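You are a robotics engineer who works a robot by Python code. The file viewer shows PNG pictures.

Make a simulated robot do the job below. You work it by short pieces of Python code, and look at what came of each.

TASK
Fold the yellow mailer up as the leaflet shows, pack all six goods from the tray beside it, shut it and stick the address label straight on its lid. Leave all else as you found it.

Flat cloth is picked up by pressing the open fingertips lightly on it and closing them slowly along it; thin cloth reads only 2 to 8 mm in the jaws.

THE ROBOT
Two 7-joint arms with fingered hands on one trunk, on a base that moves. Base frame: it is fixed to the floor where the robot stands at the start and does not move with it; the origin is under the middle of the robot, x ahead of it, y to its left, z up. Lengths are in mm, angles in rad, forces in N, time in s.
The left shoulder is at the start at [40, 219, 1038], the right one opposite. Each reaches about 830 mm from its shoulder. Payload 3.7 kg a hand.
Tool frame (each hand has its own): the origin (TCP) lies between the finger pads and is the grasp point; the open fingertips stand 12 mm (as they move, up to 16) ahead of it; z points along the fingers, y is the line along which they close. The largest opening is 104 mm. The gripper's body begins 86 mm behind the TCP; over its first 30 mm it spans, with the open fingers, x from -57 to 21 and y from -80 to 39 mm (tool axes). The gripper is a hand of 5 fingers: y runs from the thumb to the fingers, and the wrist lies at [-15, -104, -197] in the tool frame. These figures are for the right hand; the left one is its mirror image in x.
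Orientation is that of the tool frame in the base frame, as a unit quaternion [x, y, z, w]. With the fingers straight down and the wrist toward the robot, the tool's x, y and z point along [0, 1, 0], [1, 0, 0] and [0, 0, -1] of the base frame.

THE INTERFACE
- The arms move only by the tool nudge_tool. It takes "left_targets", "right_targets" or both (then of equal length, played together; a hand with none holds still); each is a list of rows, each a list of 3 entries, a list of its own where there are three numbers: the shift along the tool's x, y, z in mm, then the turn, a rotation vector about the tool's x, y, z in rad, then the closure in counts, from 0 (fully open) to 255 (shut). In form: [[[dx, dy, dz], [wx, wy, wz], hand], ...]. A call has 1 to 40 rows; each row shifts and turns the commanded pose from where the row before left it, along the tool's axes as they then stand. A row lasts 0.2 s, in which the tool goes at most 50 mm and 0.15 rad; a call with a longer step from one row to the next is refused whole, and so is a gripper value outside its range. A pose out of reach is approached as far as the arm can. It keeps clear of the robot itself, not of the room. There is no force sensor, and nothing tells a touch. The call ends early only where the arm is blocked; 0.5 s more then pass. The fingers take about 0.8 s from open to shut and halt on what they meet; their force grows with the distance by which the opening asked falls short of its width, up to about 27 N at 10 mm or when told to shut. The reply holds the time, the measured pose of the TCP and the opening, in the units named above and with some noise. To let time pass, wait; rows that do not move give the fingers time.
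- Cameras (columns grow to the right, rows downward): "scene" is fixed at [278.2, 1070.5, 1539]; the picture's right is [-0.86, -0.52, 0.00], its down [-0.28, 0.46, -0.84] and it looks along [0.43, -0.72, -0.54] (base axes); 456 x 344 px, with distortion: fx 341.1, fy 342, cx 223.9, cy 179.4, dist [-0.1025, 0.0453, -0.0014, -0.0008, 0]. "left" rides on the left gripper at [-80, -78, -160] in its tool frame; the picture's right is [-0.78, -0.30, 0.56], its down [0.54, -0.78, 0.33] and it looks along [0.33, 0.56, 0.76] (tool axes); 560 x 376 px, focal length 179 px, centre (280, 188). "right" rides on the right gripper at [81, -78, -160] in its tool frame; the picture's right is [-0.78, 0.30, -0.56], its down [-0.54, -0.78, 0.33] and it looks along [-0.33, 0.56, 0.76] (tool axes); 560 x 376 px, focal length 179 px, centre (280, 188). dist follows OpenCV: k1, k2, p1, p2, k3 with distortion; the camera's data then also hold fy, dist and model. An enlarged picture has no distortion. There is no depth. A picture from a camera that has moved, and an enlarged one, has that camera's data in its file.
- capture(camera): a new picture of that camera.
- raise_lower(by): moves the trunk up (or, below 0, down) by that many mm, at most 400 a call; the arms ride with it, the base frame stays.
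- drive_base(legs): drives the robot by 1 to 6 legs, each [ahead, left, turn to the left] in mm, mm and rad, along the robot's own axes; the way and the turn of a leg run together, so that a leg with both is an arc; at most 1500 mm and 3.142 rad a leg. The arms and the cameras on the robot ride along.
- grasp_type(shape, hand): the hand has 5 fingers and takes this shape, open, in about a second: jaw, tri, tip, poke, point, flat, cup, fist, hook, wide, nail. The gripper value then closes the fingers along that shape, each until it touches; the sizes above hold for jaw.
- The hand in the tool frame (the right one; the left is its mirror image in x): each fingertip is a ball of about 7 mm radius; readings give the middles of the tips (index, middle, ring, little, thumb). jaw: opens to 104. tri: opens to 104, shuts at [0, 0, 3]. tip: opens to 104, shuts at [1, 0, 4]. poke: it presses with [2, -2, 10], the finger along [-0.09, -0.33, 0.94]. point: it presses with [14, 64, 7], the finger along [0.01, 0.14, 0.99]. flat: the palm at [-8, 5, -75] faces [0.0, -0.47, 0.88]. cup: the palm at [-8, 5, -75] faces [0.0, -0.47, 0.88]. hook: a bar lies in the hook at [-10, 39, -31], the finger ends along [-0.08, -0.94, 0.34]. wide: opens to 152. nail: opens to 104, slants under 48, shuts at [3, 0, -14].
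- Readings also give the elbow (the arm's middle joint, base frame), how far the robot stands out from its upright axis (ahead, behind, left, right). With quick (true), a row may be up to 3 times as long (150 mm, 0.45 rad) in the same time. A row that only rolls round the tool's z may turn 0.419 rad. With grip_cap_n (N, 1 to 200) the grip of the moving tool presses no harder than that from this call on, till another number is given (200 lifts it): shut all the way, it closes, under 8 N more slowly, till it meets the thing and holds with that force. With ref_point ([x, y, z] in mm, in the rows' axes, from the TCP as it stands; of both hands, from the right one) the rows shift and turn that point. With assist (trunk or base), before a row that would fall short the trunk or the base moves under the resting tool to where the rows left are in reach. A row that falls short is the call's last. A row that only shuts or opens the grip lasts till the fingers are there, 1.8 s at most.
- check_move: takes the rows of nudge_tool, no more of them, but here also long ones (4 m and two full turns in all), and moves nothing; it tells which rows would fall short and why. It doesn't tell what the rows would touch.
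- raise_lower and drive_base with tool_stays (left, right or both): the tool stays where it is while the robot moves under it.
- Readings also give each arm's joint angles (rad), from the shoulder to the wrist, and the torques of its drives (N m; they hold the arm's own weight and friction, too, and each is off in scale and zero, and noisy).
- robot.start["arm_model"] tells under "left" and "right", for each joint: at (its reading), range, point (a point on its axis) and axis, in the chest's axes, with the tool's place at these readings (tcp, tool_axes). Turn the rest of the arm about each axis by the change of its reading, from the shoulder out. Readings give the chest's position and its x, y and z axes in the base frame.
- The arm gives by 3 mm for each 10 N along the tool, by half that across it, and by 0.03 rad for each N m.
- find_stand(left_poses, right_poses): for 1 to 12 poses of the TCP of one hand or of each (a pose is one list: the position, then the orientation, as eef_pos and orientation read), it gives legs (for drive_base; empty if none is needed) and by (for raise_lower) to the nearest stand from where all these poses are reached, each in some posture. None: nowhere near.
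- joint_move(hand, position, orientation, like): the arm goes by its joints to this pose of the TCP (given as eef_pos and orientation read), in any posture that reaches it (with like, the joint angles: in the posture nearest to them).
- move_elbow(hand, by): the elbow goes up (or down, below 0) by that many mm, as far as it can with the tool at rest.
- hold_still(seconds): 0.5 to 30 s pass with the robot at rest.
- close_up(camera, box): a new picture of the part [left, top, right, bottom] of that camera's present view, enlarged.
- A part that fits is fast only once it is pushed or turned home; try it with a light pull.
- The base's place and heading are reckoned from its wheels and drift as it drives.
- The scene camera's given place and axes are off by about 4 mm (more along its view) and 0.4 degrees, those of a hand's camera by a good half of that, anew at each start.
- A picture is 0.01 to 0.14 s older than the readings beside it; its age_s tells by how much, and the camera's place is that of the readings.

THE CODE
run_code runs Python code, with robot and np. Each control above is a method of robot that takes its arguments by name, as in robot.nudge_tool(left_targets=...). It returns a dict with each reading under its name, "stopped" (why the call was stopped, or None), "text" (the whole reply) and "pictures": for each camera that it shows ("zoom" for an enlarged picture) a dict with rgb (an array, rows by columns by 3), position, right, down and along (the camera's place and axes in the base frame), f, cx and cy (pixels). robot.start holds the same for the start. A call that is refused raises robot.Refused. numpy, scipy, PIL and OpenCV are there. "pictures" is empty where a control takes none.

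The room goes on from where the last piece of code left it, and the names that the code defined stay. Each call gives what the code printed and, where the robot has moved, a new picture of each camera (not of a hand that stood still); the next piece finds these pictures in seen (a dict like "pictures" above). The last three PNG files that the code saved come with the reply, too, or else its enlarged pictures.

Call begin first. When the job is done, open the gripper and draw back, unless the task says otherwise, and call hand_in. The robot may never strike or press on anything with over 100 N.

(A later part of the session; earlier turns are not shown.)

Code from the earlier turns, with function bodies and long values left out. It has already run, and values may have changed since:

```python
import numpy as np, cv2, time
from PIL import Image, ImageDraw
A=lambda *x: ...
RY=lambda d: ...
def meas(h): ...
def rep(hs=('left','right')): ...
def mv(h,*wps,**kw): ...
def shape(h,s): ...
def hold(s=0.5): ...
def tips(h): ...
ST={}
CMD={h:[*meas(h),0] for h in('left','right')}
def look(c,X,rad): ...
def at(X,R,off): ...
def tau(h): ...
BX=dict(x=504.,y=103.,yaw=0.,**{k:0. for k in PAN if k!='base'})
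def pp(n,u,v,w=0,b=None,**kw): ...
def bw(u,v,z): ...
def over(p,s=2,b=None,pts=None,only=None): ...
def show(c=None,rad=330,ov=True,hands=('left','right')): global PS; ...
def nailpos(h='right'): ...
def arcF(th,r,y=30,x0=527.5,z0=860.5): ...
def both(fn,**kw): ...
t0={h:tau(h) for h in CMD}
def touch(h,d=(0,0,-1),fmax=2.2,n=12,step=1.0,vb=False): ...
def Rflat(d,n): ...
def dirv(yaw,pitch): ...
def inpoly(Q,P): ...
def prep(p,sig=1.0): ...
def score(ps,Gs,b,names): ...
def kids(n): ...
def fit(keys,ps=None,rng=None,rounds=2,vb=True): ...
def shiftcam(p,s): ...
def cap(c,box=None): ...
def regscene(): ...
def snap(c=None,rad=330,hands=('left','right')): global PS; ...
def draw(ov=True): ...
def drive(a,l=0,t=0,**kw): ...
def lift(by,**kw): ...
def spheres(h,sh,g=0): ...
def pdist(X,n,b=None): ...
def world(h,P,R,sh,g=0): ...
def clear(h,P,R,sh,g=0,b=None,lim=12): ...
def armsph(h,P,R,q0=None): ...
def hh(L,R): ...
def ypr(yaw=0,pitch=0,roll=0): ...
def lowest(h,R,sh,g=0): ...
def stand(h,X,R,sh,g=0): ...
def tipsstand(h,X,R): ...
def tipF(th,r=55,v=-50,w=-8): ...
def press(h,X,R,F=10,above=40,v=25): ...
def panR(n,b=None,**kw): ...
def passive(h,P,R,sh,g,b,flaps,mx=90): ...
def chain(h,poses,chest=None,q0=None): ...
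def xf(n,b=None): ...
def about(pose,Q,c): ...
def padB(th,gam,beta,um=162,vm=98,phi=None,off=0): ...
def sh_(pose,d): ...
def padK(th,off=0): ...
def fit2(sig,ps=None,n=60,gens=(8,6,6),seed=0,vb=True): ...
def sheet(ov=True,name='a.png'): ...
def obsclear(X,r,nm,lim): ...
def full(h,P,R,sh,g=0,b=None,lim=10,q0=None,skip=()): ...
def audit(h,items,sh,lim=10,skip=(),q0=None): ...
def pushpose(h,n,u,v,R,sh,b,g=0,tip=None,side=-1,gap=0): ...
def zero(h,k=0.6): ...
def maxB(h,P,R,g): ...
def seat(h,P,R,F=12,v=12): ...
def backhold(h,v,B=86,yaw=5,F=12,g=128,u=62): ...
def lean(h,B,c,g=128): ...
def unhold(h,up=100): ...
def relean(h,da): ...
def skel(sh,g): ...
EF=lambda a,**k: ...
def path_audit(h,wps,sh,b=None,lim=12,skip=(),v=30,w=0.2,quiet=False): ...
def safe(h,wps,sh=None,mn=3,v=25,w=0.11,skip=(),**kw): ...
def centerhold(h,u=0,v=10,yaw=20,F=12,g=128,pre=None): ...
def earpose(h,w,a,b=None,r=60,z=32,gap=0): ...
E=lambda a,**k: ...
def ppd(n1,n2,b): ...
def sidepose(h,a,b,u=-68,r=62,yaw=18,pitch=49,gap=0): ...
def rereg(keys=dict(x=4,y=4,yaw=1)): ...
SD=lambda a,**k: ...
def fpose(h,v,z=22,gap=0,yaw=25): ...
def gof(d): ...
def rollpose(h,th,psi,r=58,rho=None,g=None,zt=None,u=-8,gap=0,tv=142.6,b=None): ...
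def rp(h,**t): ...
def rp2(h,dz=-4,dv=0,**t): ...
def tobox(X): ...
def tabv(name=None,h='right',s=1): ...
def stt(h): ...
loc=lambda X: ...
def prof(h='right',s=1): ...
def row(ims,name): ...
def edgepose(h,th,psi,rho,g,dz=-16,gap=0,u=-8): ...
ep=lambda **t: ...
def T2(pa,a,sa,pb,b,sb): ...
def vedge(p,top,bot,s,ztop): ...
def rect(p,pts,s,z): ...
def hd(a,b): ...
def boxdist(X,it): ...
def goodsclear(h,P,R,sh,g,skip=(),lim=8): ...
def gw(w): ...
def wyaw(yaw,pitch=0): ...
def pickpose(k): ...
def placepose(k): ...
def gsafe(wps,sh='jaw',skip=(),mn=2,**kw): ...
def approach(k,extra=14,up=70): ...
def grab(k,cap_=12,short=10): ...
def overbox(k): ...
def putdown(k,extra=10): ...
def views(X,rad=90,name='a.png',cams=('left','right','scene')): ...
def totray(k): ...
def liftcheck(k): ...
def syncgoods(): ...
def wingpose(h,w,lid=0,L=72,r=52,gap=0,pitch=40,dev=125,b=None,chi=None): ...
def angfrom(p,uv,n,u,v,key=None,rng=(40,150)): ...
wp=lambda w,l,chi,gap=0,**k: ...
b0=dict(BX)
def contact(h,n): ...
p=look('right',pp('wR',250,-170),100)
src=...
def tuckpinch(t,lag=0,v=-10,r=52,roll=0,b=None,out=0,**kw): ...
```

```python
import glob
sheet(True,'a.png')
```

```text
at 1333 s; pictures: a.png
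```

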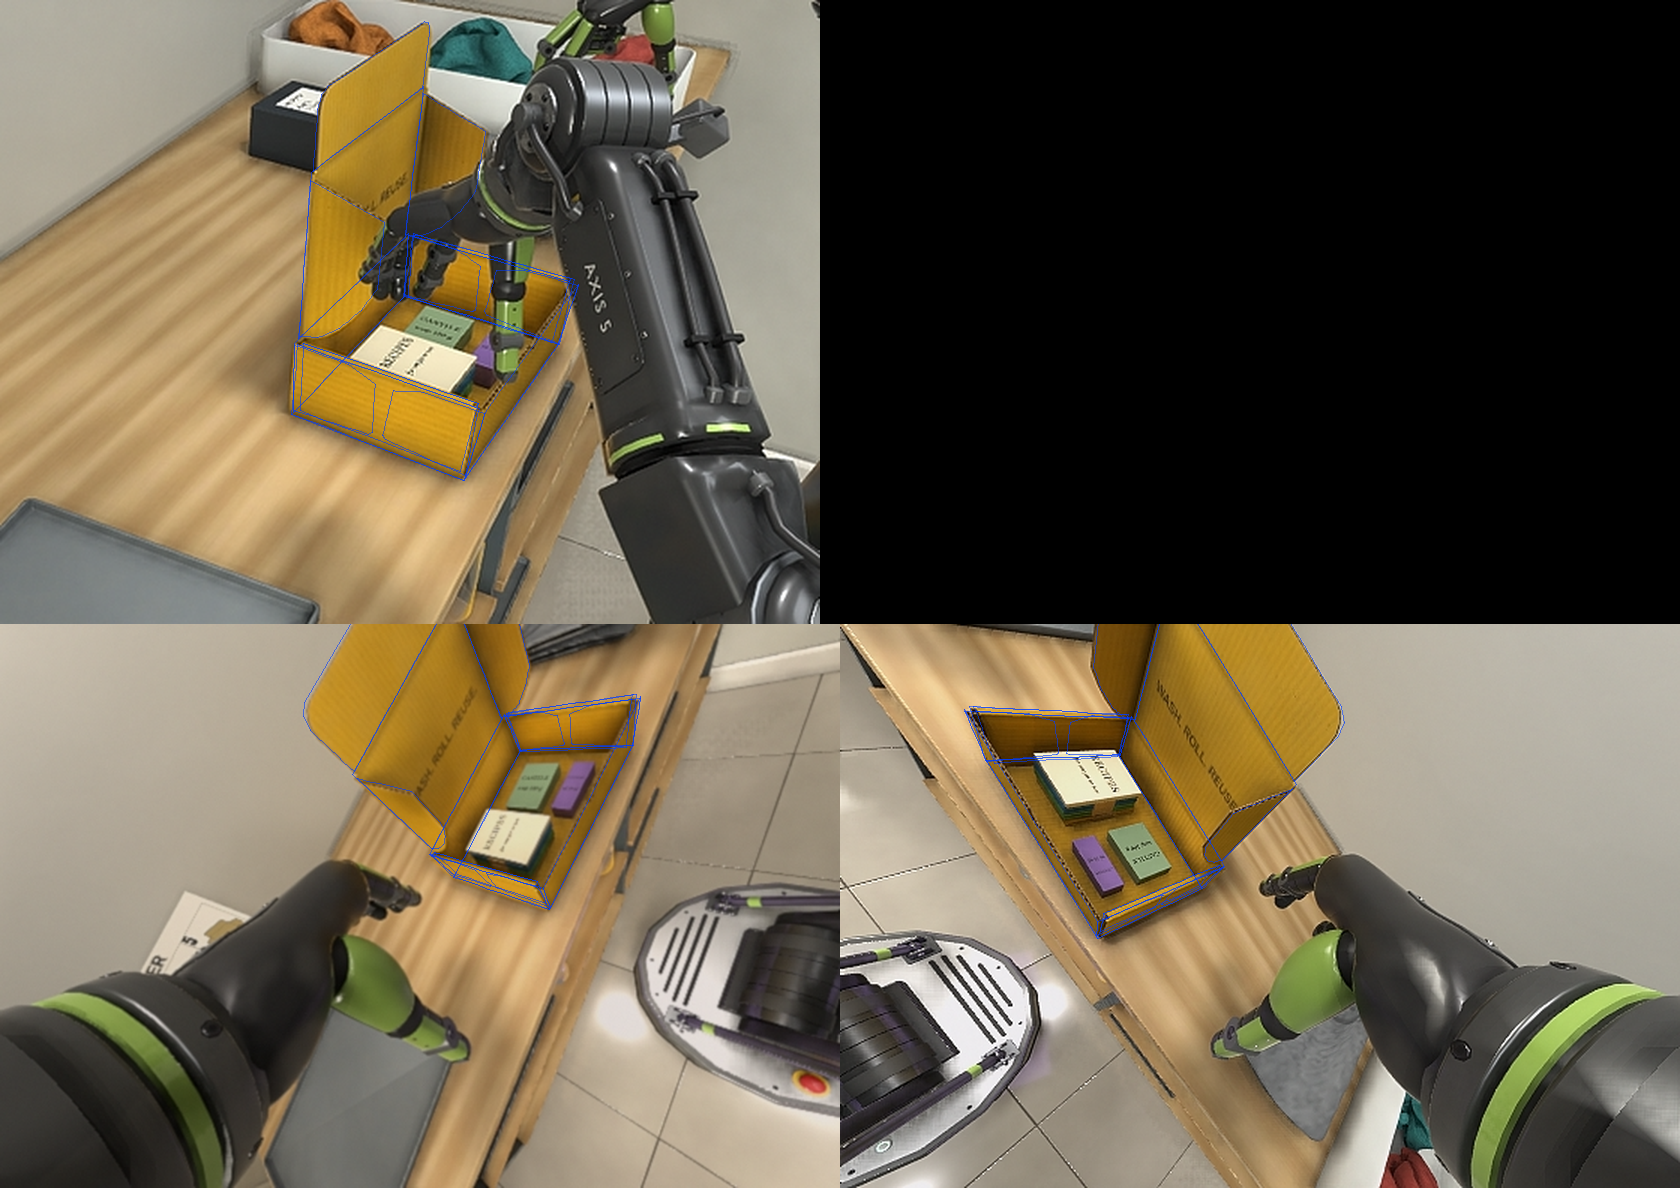

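```python
fs=sorted(glob.glob('lib*.py')); print([(f,len(open(f).read())) for f in fs])
import re
src=''.join(open(f).read() for f in fs)
def show(n):
    m=list(re.finditer(r'^def '+n+r'\(.*?(?=^\S)',src+'\nX',re.S|re.M))
    print(m[-1].group(0) if m else n+' none')
for n in ['go','mv','safe','zero','chk','rep','err','tips','force','stt','snap','views','pp','gw','jm','path_audit','drive','lift','shape','hold']: show(n)
for t,lag in [(0,-15),(20,-8),(45,0),(70,0),(90,5),(103,10)]:
    P,R,b=tuckpinch(t,lag,roll=15); print(t,lag,P.round(1),R.as_matrix().round(2).tolist(),tobox(P).round(1), b['lid'],b['tuck'])
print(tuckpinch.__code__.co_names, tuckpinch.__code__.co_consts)
```

```text
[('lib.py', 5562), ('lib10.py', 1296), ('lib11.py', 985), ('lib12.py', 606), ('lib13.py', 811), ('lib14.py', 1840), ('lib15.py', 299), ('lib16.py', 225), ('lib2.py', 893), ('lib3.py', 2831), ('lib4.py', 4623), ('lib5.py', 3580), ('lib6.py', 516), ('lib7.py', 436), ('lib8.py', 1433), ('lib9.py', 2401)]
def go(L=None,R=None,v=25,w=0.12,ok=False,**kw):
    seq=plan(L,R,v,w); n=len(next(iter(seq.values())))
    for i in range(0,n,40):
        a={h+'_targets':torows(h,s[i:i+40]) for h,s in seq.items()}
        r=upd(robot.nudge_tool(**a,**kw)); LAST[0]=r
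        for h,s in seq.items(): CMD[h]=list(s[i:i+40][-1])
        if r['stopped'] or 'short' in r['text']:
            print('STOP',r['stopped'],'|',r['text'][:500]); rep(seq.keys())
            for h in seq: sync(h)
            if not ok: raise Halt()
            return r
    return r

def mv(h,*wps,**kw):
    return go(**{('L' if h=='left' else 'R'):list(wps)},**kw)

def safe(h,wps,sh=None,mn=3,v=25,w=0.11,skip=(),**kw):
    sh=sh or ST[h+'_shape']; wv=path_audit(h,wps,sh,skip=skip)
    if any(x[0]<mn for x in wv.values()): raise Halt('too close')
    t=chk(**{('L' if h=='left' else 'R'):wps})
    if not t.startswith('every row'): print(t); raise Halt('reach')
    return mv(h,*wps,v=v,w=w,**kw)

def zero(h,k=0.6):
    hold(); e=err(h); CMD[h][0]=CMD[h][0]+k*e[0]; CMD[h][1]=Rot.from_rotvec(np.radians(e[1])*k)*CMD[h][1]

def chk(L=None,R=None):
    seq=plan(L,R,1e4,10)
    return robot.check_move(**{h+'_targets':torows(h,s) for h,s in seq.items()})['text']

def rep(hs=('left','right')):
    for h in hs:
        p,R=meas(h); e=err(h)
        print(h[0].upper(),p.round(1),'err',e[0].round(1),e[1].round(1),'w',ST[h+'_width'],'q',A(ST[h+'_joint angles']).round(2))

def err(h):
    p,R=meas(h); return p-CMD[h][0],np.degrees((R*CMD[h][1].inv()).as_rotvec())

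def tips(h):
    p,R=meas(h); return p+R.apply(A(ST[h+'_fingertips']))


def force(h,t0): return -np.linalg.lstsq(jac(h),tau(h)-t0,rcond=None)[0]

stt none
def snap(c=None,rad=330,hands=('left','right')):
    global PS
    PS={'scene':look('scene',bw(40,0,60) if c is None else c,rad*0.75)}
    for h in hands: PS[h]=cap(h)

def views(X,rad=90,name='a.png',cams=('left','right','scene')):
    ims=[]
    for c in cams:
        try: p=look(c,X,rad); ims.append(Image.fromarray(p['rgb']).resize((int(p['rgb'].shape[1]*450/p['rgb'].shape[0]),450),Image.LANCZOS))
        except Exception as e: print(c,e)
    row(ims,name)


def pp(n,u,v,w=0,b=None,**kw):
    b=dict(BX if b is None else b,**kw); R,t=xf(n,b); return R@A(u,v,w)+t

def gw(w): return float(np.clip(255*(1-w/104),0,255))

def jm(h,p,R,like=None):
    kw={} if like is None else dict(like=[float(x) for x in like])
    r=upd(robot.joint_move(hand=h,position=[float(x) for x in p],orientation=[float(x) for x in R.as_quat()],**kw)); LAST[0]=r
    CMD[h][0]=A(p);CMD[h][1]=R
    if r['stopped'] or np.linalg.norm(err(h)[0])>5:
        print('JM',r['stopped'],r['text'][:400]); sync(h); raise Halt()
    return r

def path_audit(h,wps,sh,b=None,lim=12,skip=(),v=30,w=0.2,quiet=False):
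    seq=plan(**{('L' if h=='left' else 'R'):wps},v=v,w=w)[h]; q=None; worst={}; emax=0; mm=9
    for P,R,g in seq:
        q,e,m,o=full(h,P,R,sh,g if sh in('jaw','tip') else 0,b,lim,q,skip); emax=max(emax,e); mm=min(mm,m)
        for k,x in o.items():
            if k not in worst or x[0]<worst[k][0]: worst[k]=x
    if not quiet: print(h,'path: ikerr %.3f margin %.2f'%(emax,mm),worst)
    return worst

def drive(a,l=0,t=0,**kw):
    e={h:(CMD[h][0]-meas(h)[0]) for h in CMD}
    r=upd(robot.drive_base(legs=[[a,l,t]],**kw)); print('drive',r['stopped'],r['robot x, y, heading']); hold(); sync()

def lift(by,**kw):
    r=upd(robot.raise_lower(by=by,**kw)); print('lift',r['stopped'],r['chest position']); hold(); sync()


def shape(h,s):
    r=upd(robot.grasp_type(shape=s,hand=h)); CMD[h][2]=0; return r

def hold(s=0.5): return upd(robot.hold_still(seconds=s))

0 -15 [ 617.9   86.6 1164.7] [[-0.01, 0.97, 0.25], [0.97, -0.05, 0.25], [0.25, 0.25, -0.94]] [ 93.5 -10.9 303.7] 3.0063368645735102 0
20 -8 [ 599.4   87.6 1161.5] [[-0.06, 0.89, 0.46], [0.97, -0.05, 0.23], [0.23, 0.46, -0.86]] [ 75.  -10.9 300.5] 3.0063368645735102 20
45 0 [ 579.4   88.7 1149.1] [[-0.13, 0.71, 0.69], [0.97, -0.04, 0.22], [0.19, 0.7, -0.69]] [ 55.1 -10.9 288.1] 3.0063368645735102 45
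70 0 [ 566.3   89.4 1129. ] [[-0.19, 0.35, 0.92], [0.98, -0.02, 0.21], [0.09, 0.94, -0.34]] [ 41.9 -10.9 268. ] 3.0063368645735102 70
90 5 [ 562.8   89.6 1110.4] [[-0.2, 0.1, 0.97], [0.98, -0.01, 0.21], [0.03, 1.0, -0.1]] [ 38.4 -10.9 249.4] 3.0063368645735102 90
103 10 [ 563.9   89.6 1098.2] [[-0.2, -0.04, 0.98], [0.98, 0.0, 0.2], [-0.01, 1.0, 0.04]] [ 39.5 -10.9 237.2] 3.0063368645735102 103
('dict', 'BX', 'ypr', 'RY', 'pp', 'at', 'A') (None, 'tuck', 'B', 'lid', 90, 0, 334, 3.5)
at 1333 s; pictures: none, as the robot has not moved
```

```python
zero('right'); zero('left')
P0,R0,b0=tuckpinch(0,-15,roll=15)
Pu=P0-R0.apply(A(0,0,55))
print(Pu, ST['right_shape'])
wps=[(A(490,-100,1200),ypr(20,8,5),0),(A(560,10,1235),R0,gw(70)),(Pu,R0,gw(60))]
safe('right',wps,sh='jaw',mn=8,v=35,w=0.12)
hold(); rep(['right']); print(ST['right_fingertips'])
snap(c=bw(70,0,250),rad=250); fit2({'lid':2,'B':1,'tuck':3}); sheet(True)
```

```text
[ 604.002   73.088 1216.177] tri
right path: ikerr 0.000 margin 0.22 {}
R [ 604.2   75.1 1217.3] err [0.2 2.  1.1] [ 0.2  0.1 -0.1] w 59.9 q [ 1.74  0.43 -1.08  1.83  1.   -1.68  1.36]
[[9.2, 37.0, 3.9], [-9.4, 36.5, 4.1], [-24.6, -6.9, -56.5], [-36.0, -8.3, -62.2], [-0.1, -37.8, 2.9]]
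{'lid': 3.4, 'B': 86.3, 'tuck': 0.7}
at 1340 s; pictures: scene, right, a.png
```

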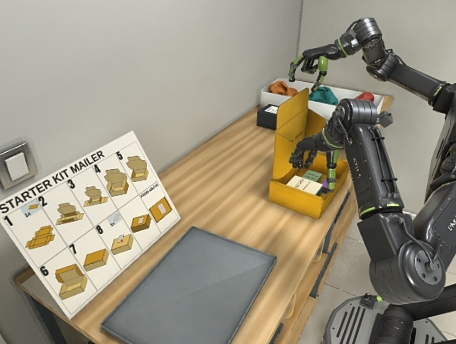

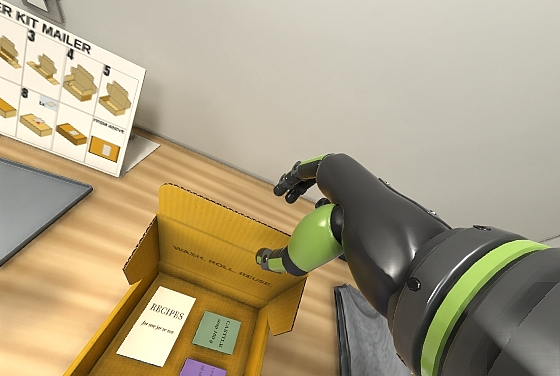

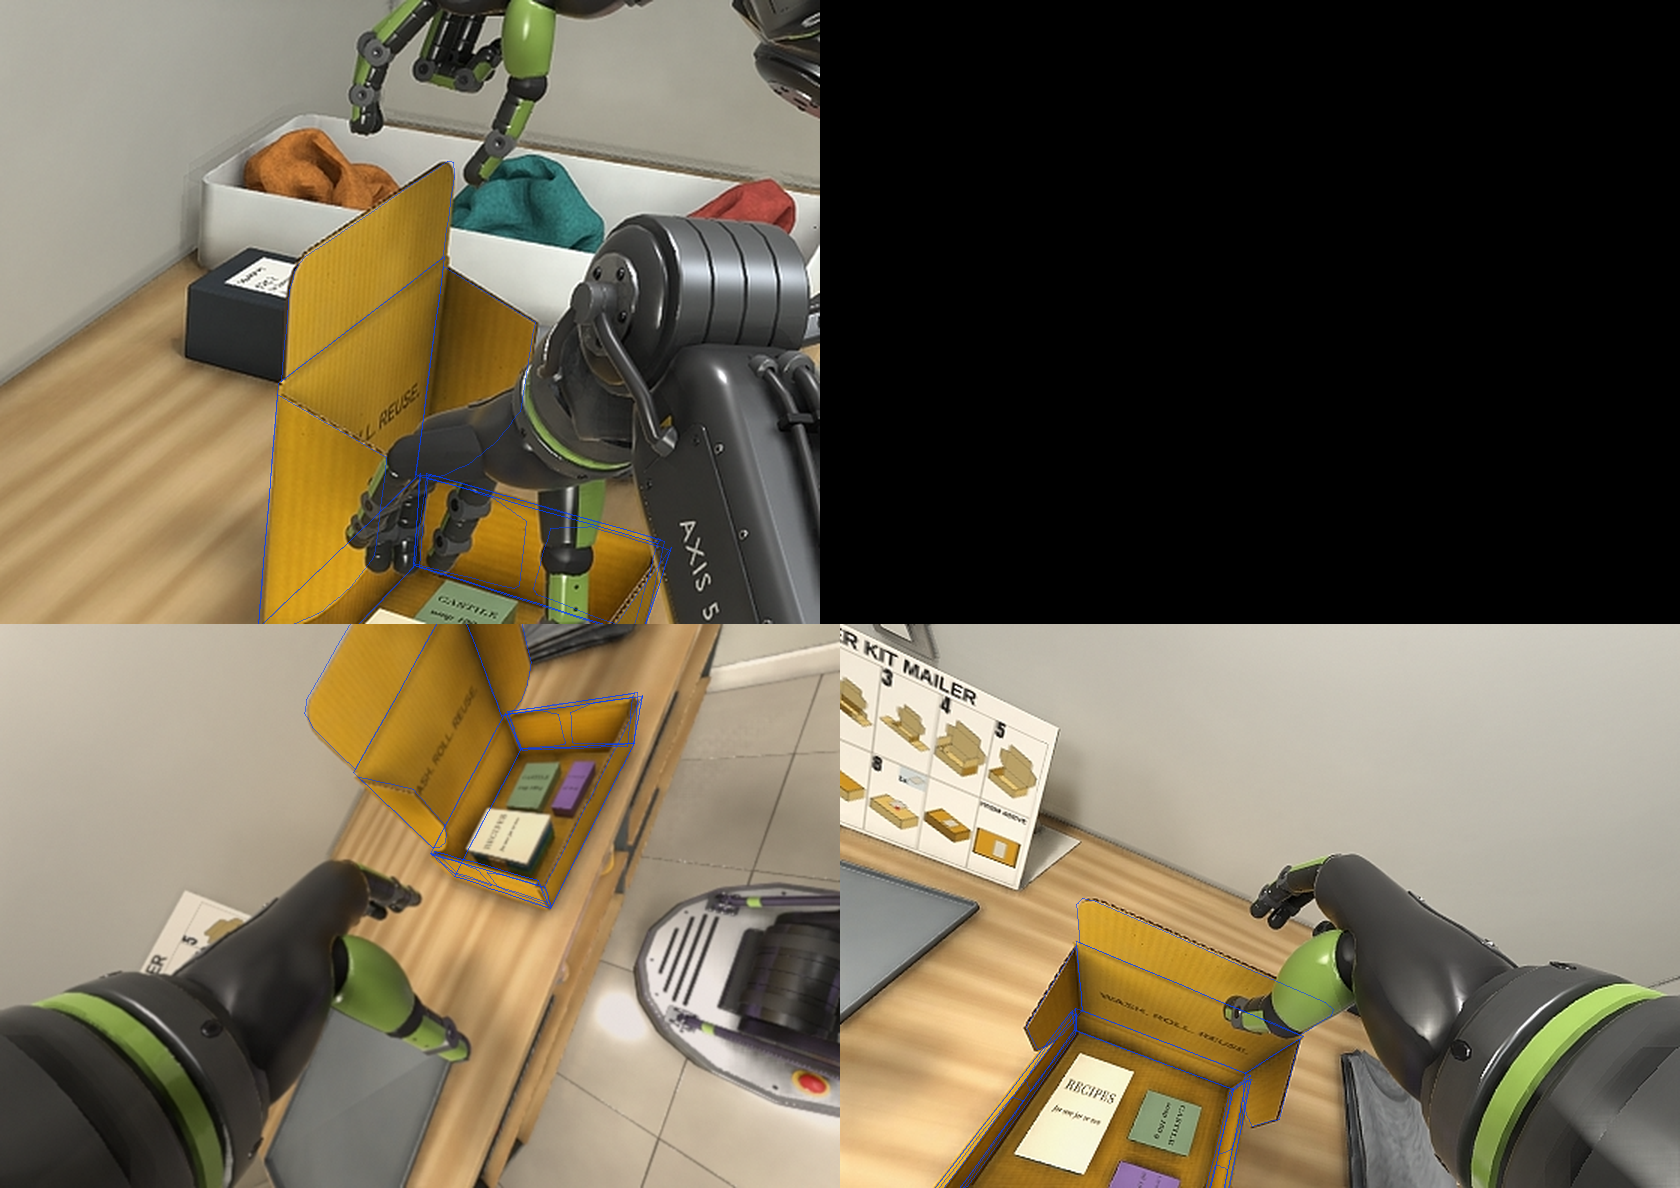

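```python
p=cap('scene',[0,170,200,320]); a=Image.fromarray(p['rgb']).resize((1200,900),Image.LANCZOS); a.save('a.png')
p=cap('right',[0,70,150,170]); a=Image.fromarray(p['rgb']).resize((1120,750),Image.LANCZOS); a.save('b.png')
```

```text
at 1340 s; pictures: a.png, b.png
```

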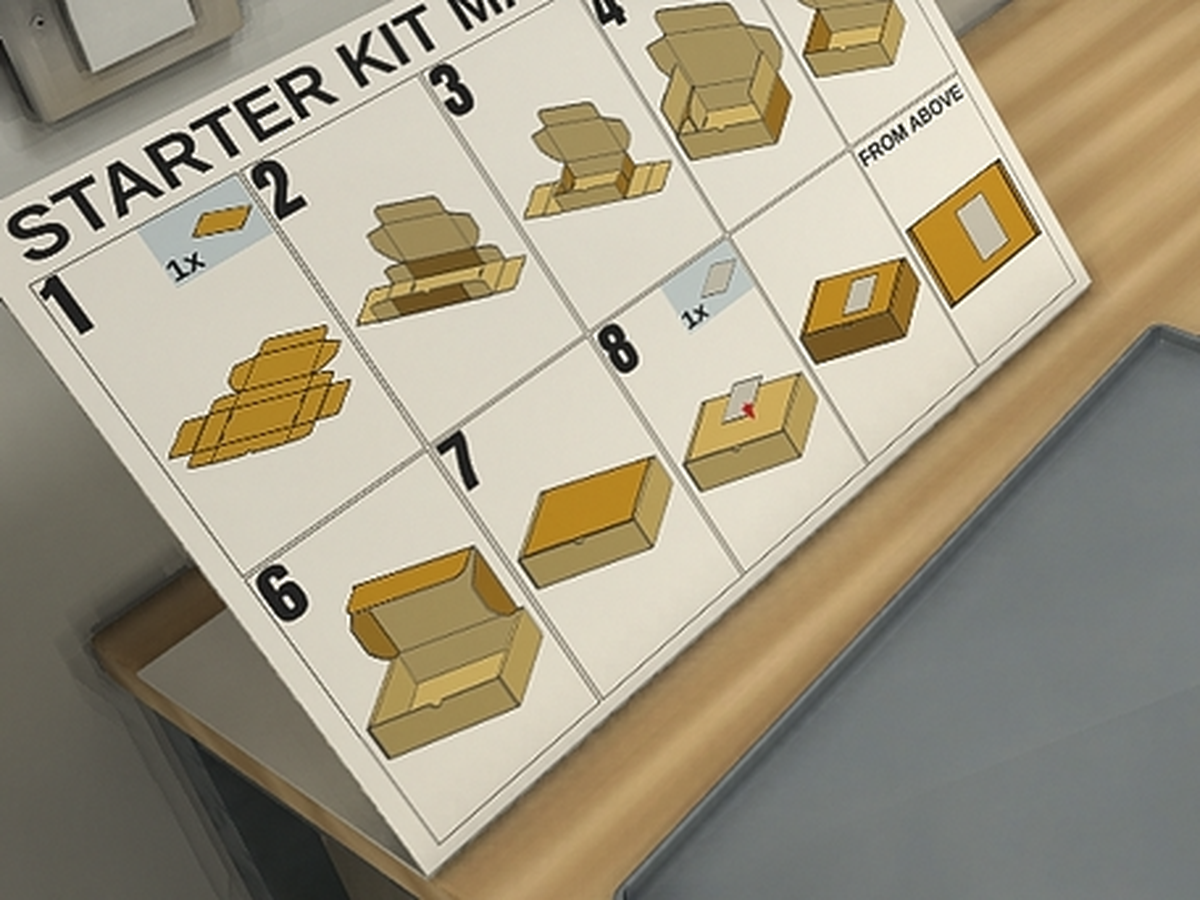

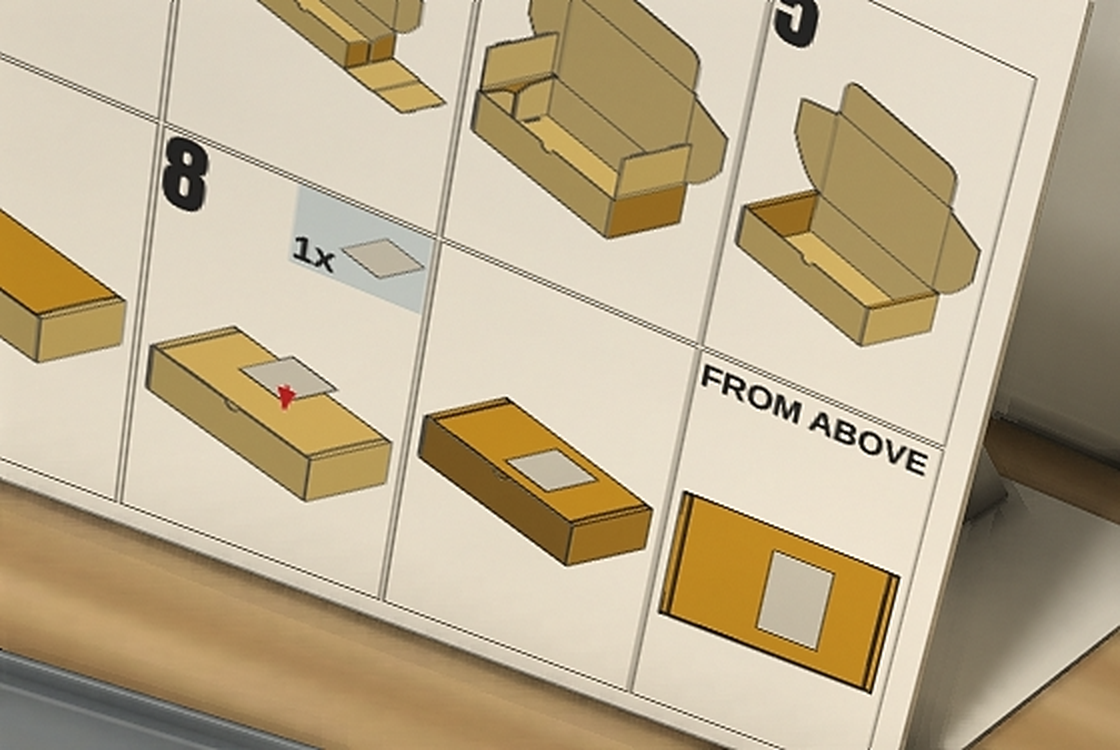

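```python
p=cap('right',[72,118,136,170]); print(p['rgb'].shape); Image.fromarray(p['rgb']).resize((p['rgb'].shape[1]*2,p['rgb'].shape[0]*2),Image.LANCZOS).save('a.png'); pr_=p
p=cap('scene',[130,180,187,235]); print(p['rgb'].shape); Image.fromarray(p['rgb']).resize((p['rgb'].shape[1]*2,p['rgb'].shape[0]*2),Image.LANCZOS).save('b.png'); ps_=p
```

```text
(376, 560, 3)
(347, 456, 3)
at 1340 s; pictures: a.png, b.png
```

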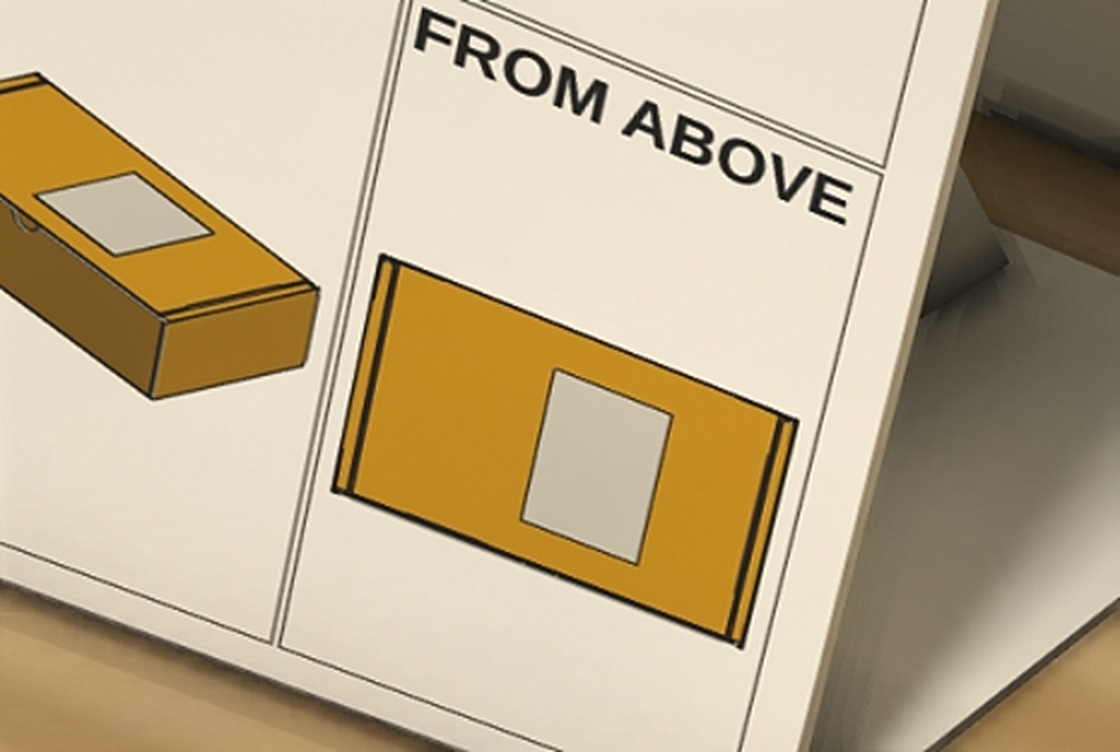

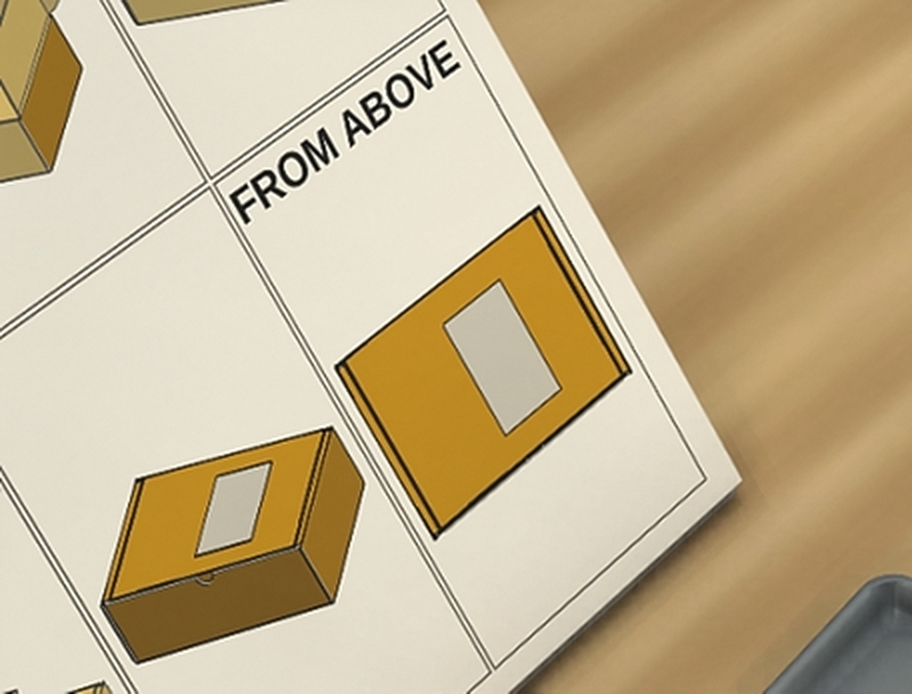

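```python
import cv2
dst=np.float32([[88,135],[88,-135],[-88,-135],[-88,135]])
for src_,lab in [([[381,255],[798,420],[742,647],[333,491]],[[555,369],[674,415],[638,565],[521,519]]),([[336,366],[539,207],[631,373],[436,539]],[[443,325],[500,279],[562,389],[507,436]])]:
    H=cv2.getPerspectiveTransform(np.float32(src_),dst); q=cv2.perspectiveTransform(np.float32([lab]),H)[0]; print(q.round(1).tolist(),q.mean(0))
```

```text
[[57.099998474121094, 17.899999618530273], [57.599998474121094, -59.599998474121094], [-57.599998474121094, -59.099998474121094], [-56.900001525878906, 18.299999237060547]] [  0.053 -20.588]
[[57.70000076293945, 18.700000762939453], [58.20000076293945, -58.70000076293945], [-57.29999923706055, -59.0], [-57.900001525878906, 17.799999237060547]] [  0.138 -20.301]
at 1340 s; pictures: none, as the robot has not moved
```

```python
LABEL_UV=(0,-20.4)
zero('right')
P0,R0,b0=tuckpinch(0,-15,roll=15)
mv('right',(P0,R0,gw(50)),v=15); zero('right')
mv('right',(P0,R0,gw(20))); hold()
print(tobox(tips('right')).round(1) if True else '')
print([round(float(pdist(x[None],'tuck')[0]),1) for x in tips('right')])
views(pp('tuck',386,-10),90)
```

```text
[[109.6   0.1 304.8]
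 [110.8 -17.  301.6]
 [ 74.3 -48.2 346.8]
 [ 72.3 -60.7 349. ]
 [ 76.5  -9.4 294.5]]
[16.2, 17.4, 31.6, 34.5, 14.7]
at 1344 s; pictures: scene, right, a.png
```

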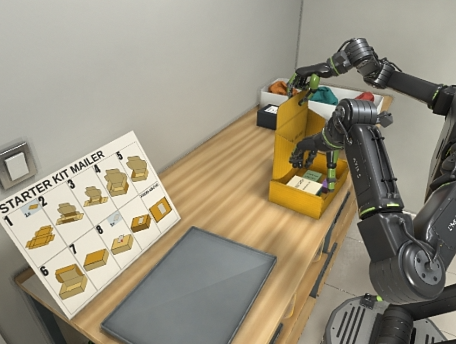

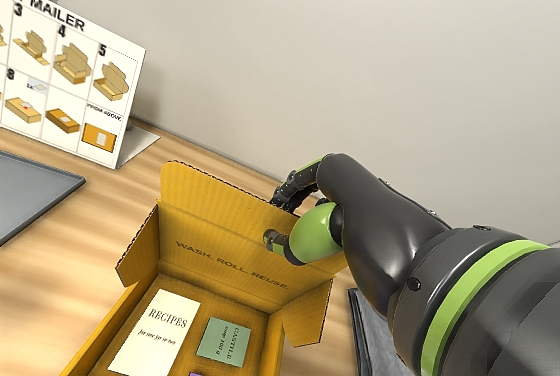

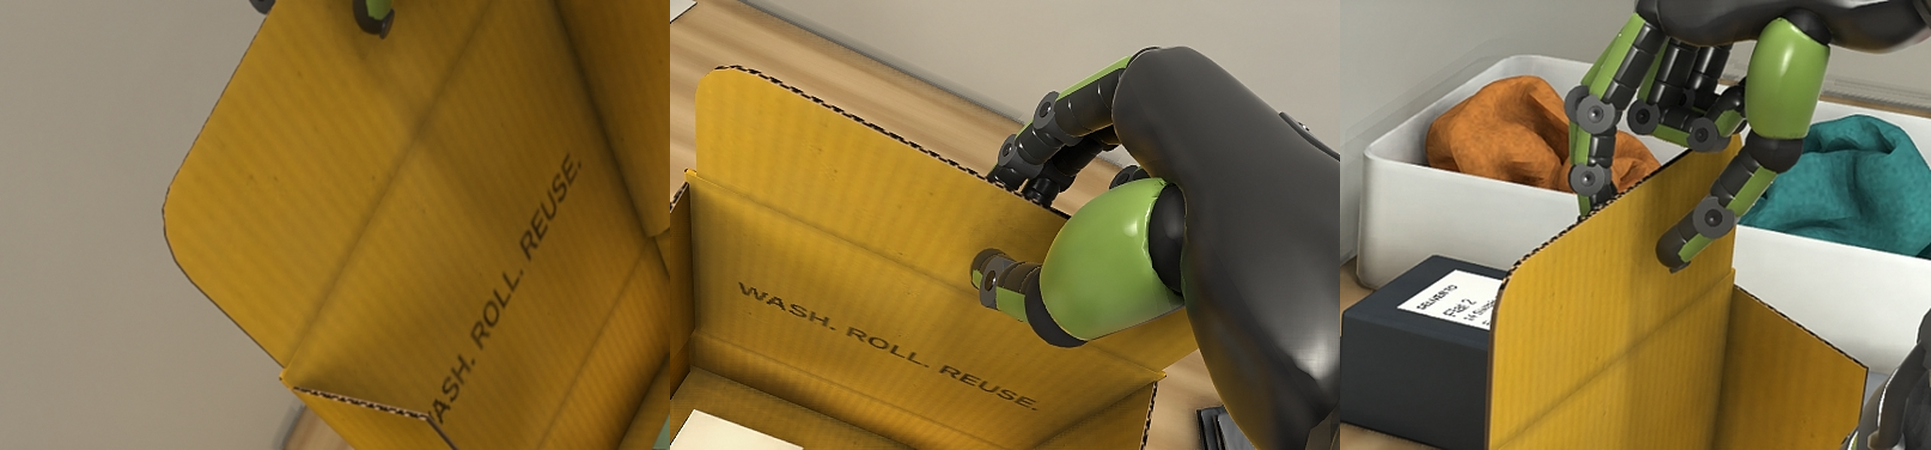

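```python
mv('right',(P0,R0,255),grip_cap_n=15); hold(); print(ST['right_width'],ST['right_fingertips'])
t0['right']=tau('right')
lagf=lambda t:np.interp(t,[0,20,45,70,90,103],[-15,-8,0,0,5,10])
wps=[tuckpinch(t,lagf(t),roll=15)[:2]+(255,) for t in range(5,51,5)]
mv('right',*wps,v=10,w=0.07); hold(); rep(['right']); print(ST['right_fingertips'])
BX['tuck']=50
snap(c=bw(60,0,200),rad=280); fit2({'lid':3,'B':1,'tuck':5}); sheet(True)
```

```text
0.0 [[9.0, 3.5, 4.0], [-9.6, 4.1, 2.9], [-24.5, -4.7, -65.0], [-36.6, -5.2, -71.1], [0.2, -8.1, 2.8]]
R [ 570.8   89.7 1152.5] err [-4.   0.7  7.2] [ 0.5 -0.5  0.1] w 0.0 q [ 1.56  0.48 -1.46  2.34  0.08 -1.71  1.67]
[[8.0, 7.4, 4.9], [-8.8, 5.8, 3.9], [-25.0, -4.3, -64.7], [-36.6, -5.2, -71.1], [1.4, -6.8, 2.1]]
{'lid': 4.6, 'B': 89.4, 'tuck': 29.8}
at 1350 s; pictures: scene, right, a.png
```

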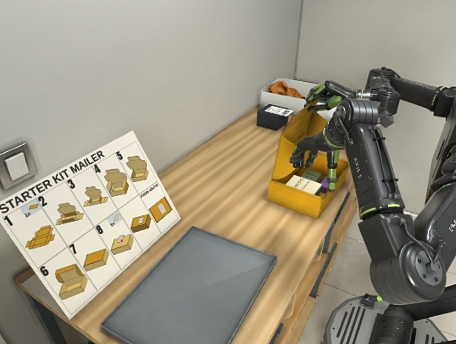

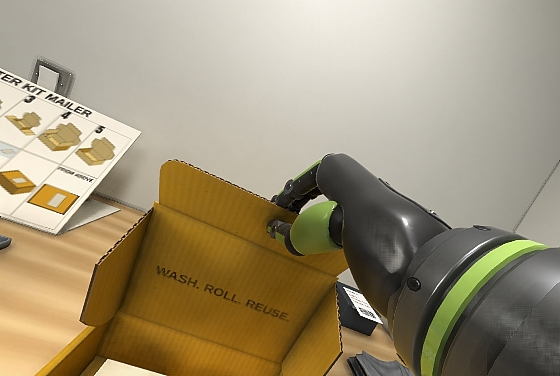

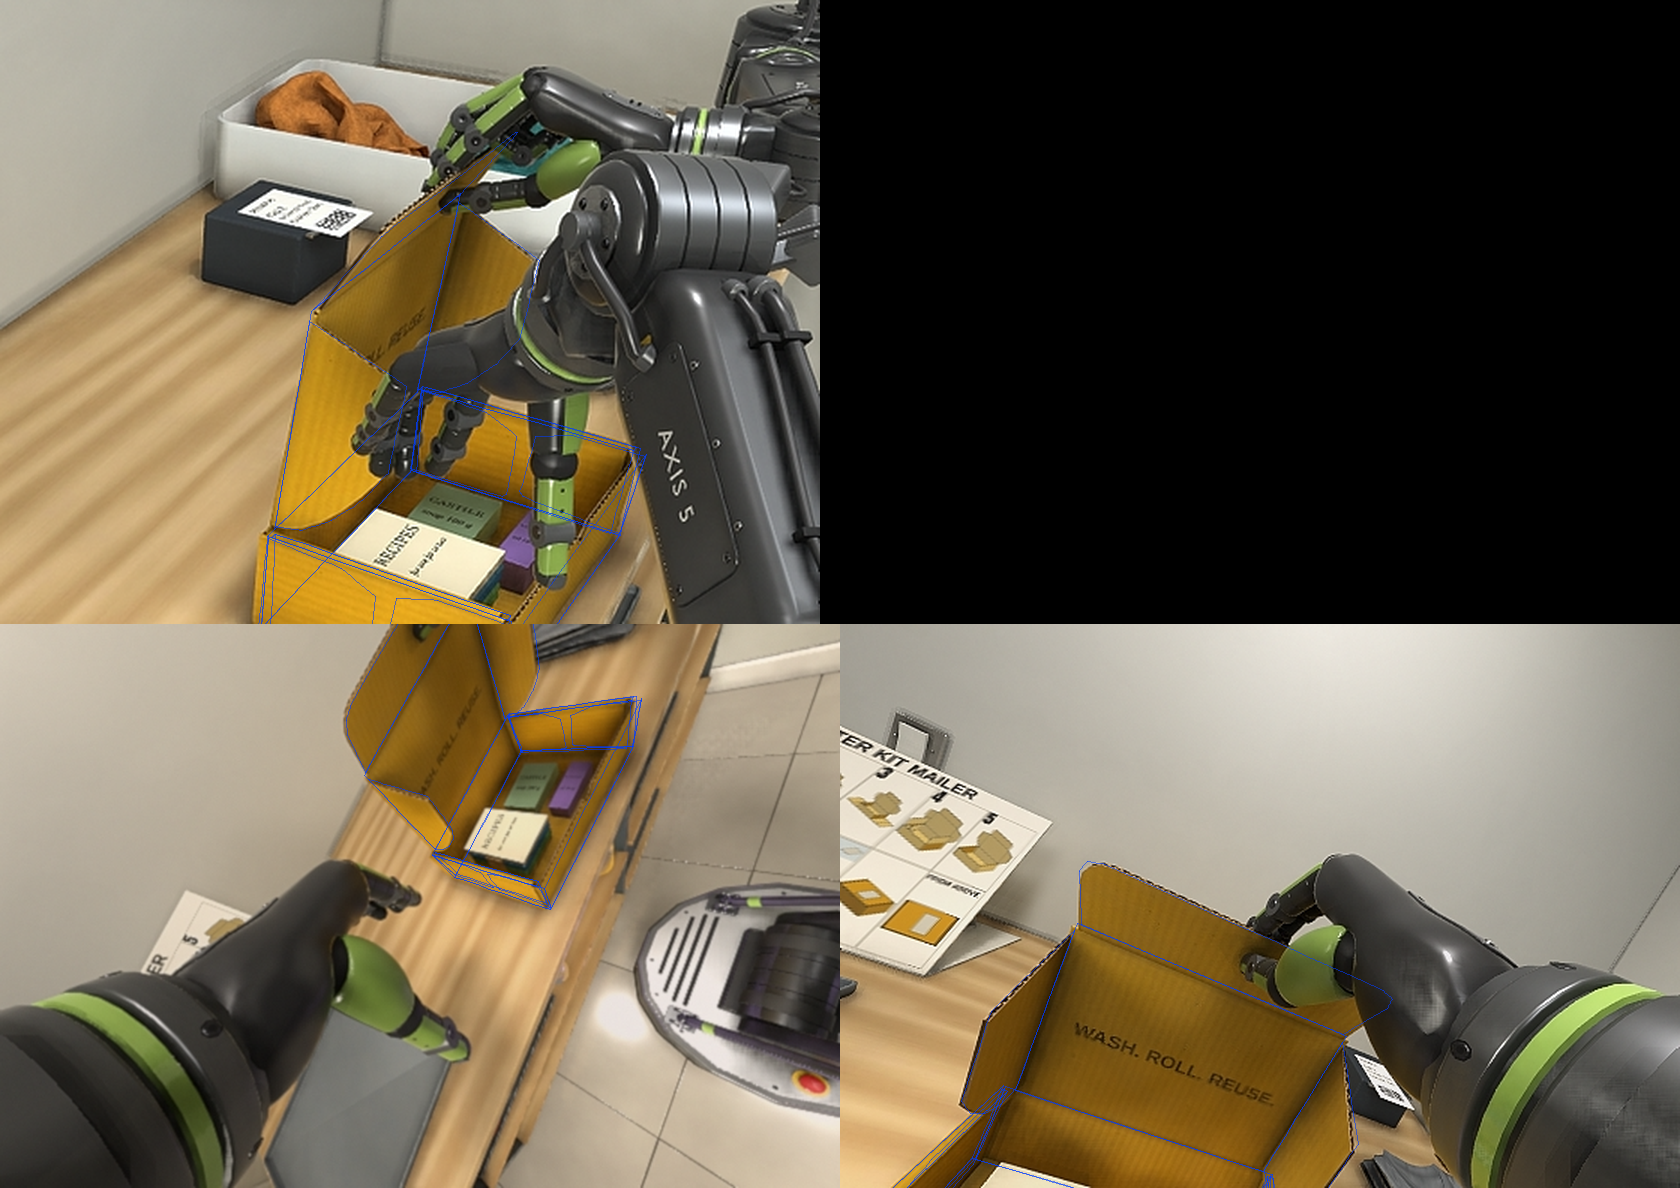

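```python
def onpanel(X,n,b=None):
    R,t=xf(n,b); return (np.atleast_2d(X)-t)@R
print(onpanel(tips('right'),'tuck').round(1))
print(onpanel(meas('right')[0]+meas('right')[1].apply(A(0,0,3.5)),'tuck').round(1), onpanel(CMD['right'][0]+CMD['right'][1].apply(A(0,0,3.5)),'tuck').round(1))
views(pp('tuck',370,-10),70)
```

```text
[[385.8  -1.4  -7.7]
 [382.  -17.9  -7.1]
 [438.4 -51.6  20.2]
 [441.1 -64.5  22. ]
 [382.7  -8.4   6.2]]
[[383.   -9.5  -0.8]] [[374.7 -10.   -0.1]]
at 1350 s; pictures: a.png
```

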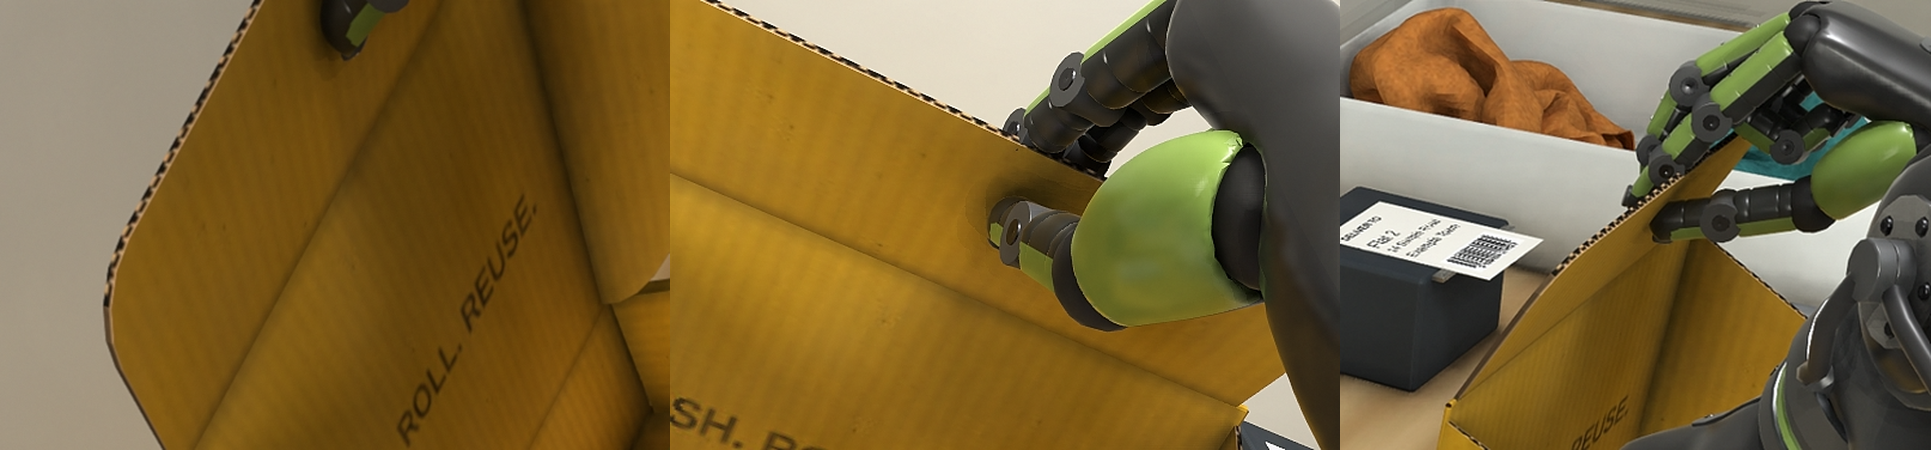

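```python
Bn=dict(BX,B=87,lid=3.4)
wps=[tuckpinch(t,lagf(t)+3,roll=15,r=50,b=Bn)[:2]+(255,) for t in range(55,76,5)]
mv('right',*wps,v=10,w=0.07); hold(); rep(['right']); print(ST['right_fingertips'])
BX['tuck']=66
snap(c=bw(60,0,200),rad=280); fit2({'lid':3,'B':1,'tuck':8}); sheet(True)
print(onpanel(tips('right'),'tuck').round(1))
```

```text
R [ 561.2   90.2 1126.6] err [-1.1  0.5  3.4] [ 0.1 -0.3  0.5] w 0.0 q [ 1.48  0.46 -1.83  2.33 -0.57 -1.78  1.76]
[[9.9, 4.5, 4.0], [-14.3, 4.0, 1.8], [-25.0, -4.3, -64.7], [-36.6, -5.2, -71.1], [-0.7, -7.8, 3.1]]
{'lid': 1.9, 'B': 89.0, 'tuck': 70.4}
[[384.2   0.2  -5.1]
 [379.9 -23.7  -4.6]
 [441.1 -51.8   3.8]
 [444.2 -64.7   4.7]
 [382.2 -10.3   7.2]]
at 1352 s; pictures: scene, right, a.png
```

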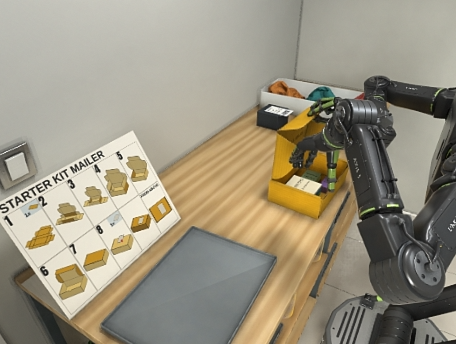

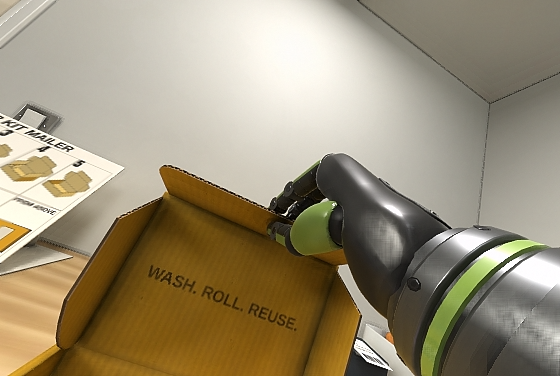

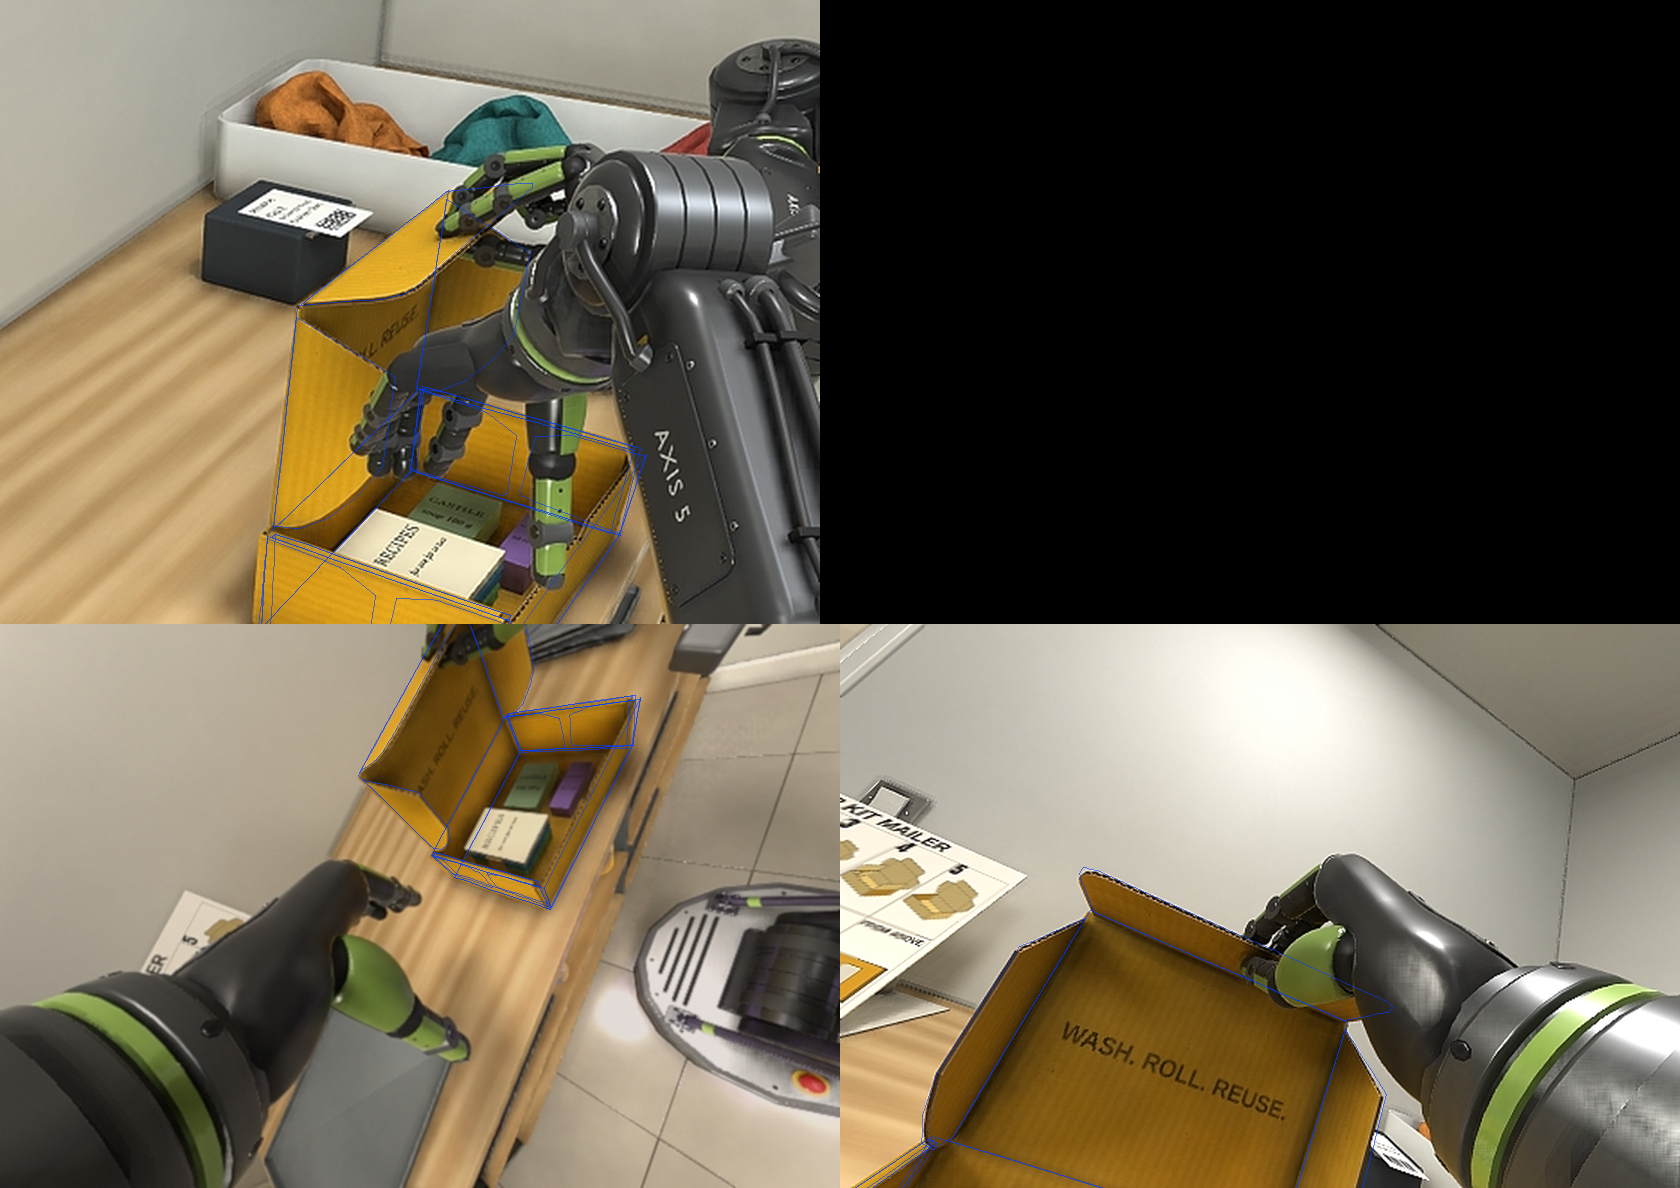

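```python
wps=[tuckpinch(t,lagf(t)+3,roll=15,r=49,b=Bn)[:2]+(255,) for t in (80,85,90,95,100,104)]
print(path_audit('right',wps,'jaw',b=dict(BX,tuck=90),skip=('tuck',)))
mv('right',*wps,v=10,w=0.07); hold(); rep(['right']); print(ST['right_fingertips'])
BX['tuck']=99
snap(c=bw(60,0,200),rad=280); fit2({'lid':3,'B':1,'tuck':5}); sheet(True)
print(onpanel(tips('right'),'tuck').round(1))
```

```text
right path: ikerr 0.000 margin 0.17 {}
{}
R [ 560.6   89.6 1102.3] err [-2.4 -0.   5.1] [ 0.  -0.2  0.4] w 0.0 q [ 1.25  0.46 -1.92  2.1  -1.17 -1.7   1.78]
[[7.7, 3.1, 4.4], [-13.0, 3.7, 3.5], [-25.0, -4.3, -64.7], [-36.6, -5.2, -71.1], [-2.7, -10.3, 2.7]]
{'lid': 3.2, 'B': 87.3, 'tuck': 101.2}
[[384.2  -2.5  -6.3]
 [379.6 -22.7  -6.1]
 [442.6 -52.3  -9.2]
 [445.8 -65.2  -8.9]
 [385.5 -12.9   7.1]]
at 1354 s; pictures: scene, right, a.png
```

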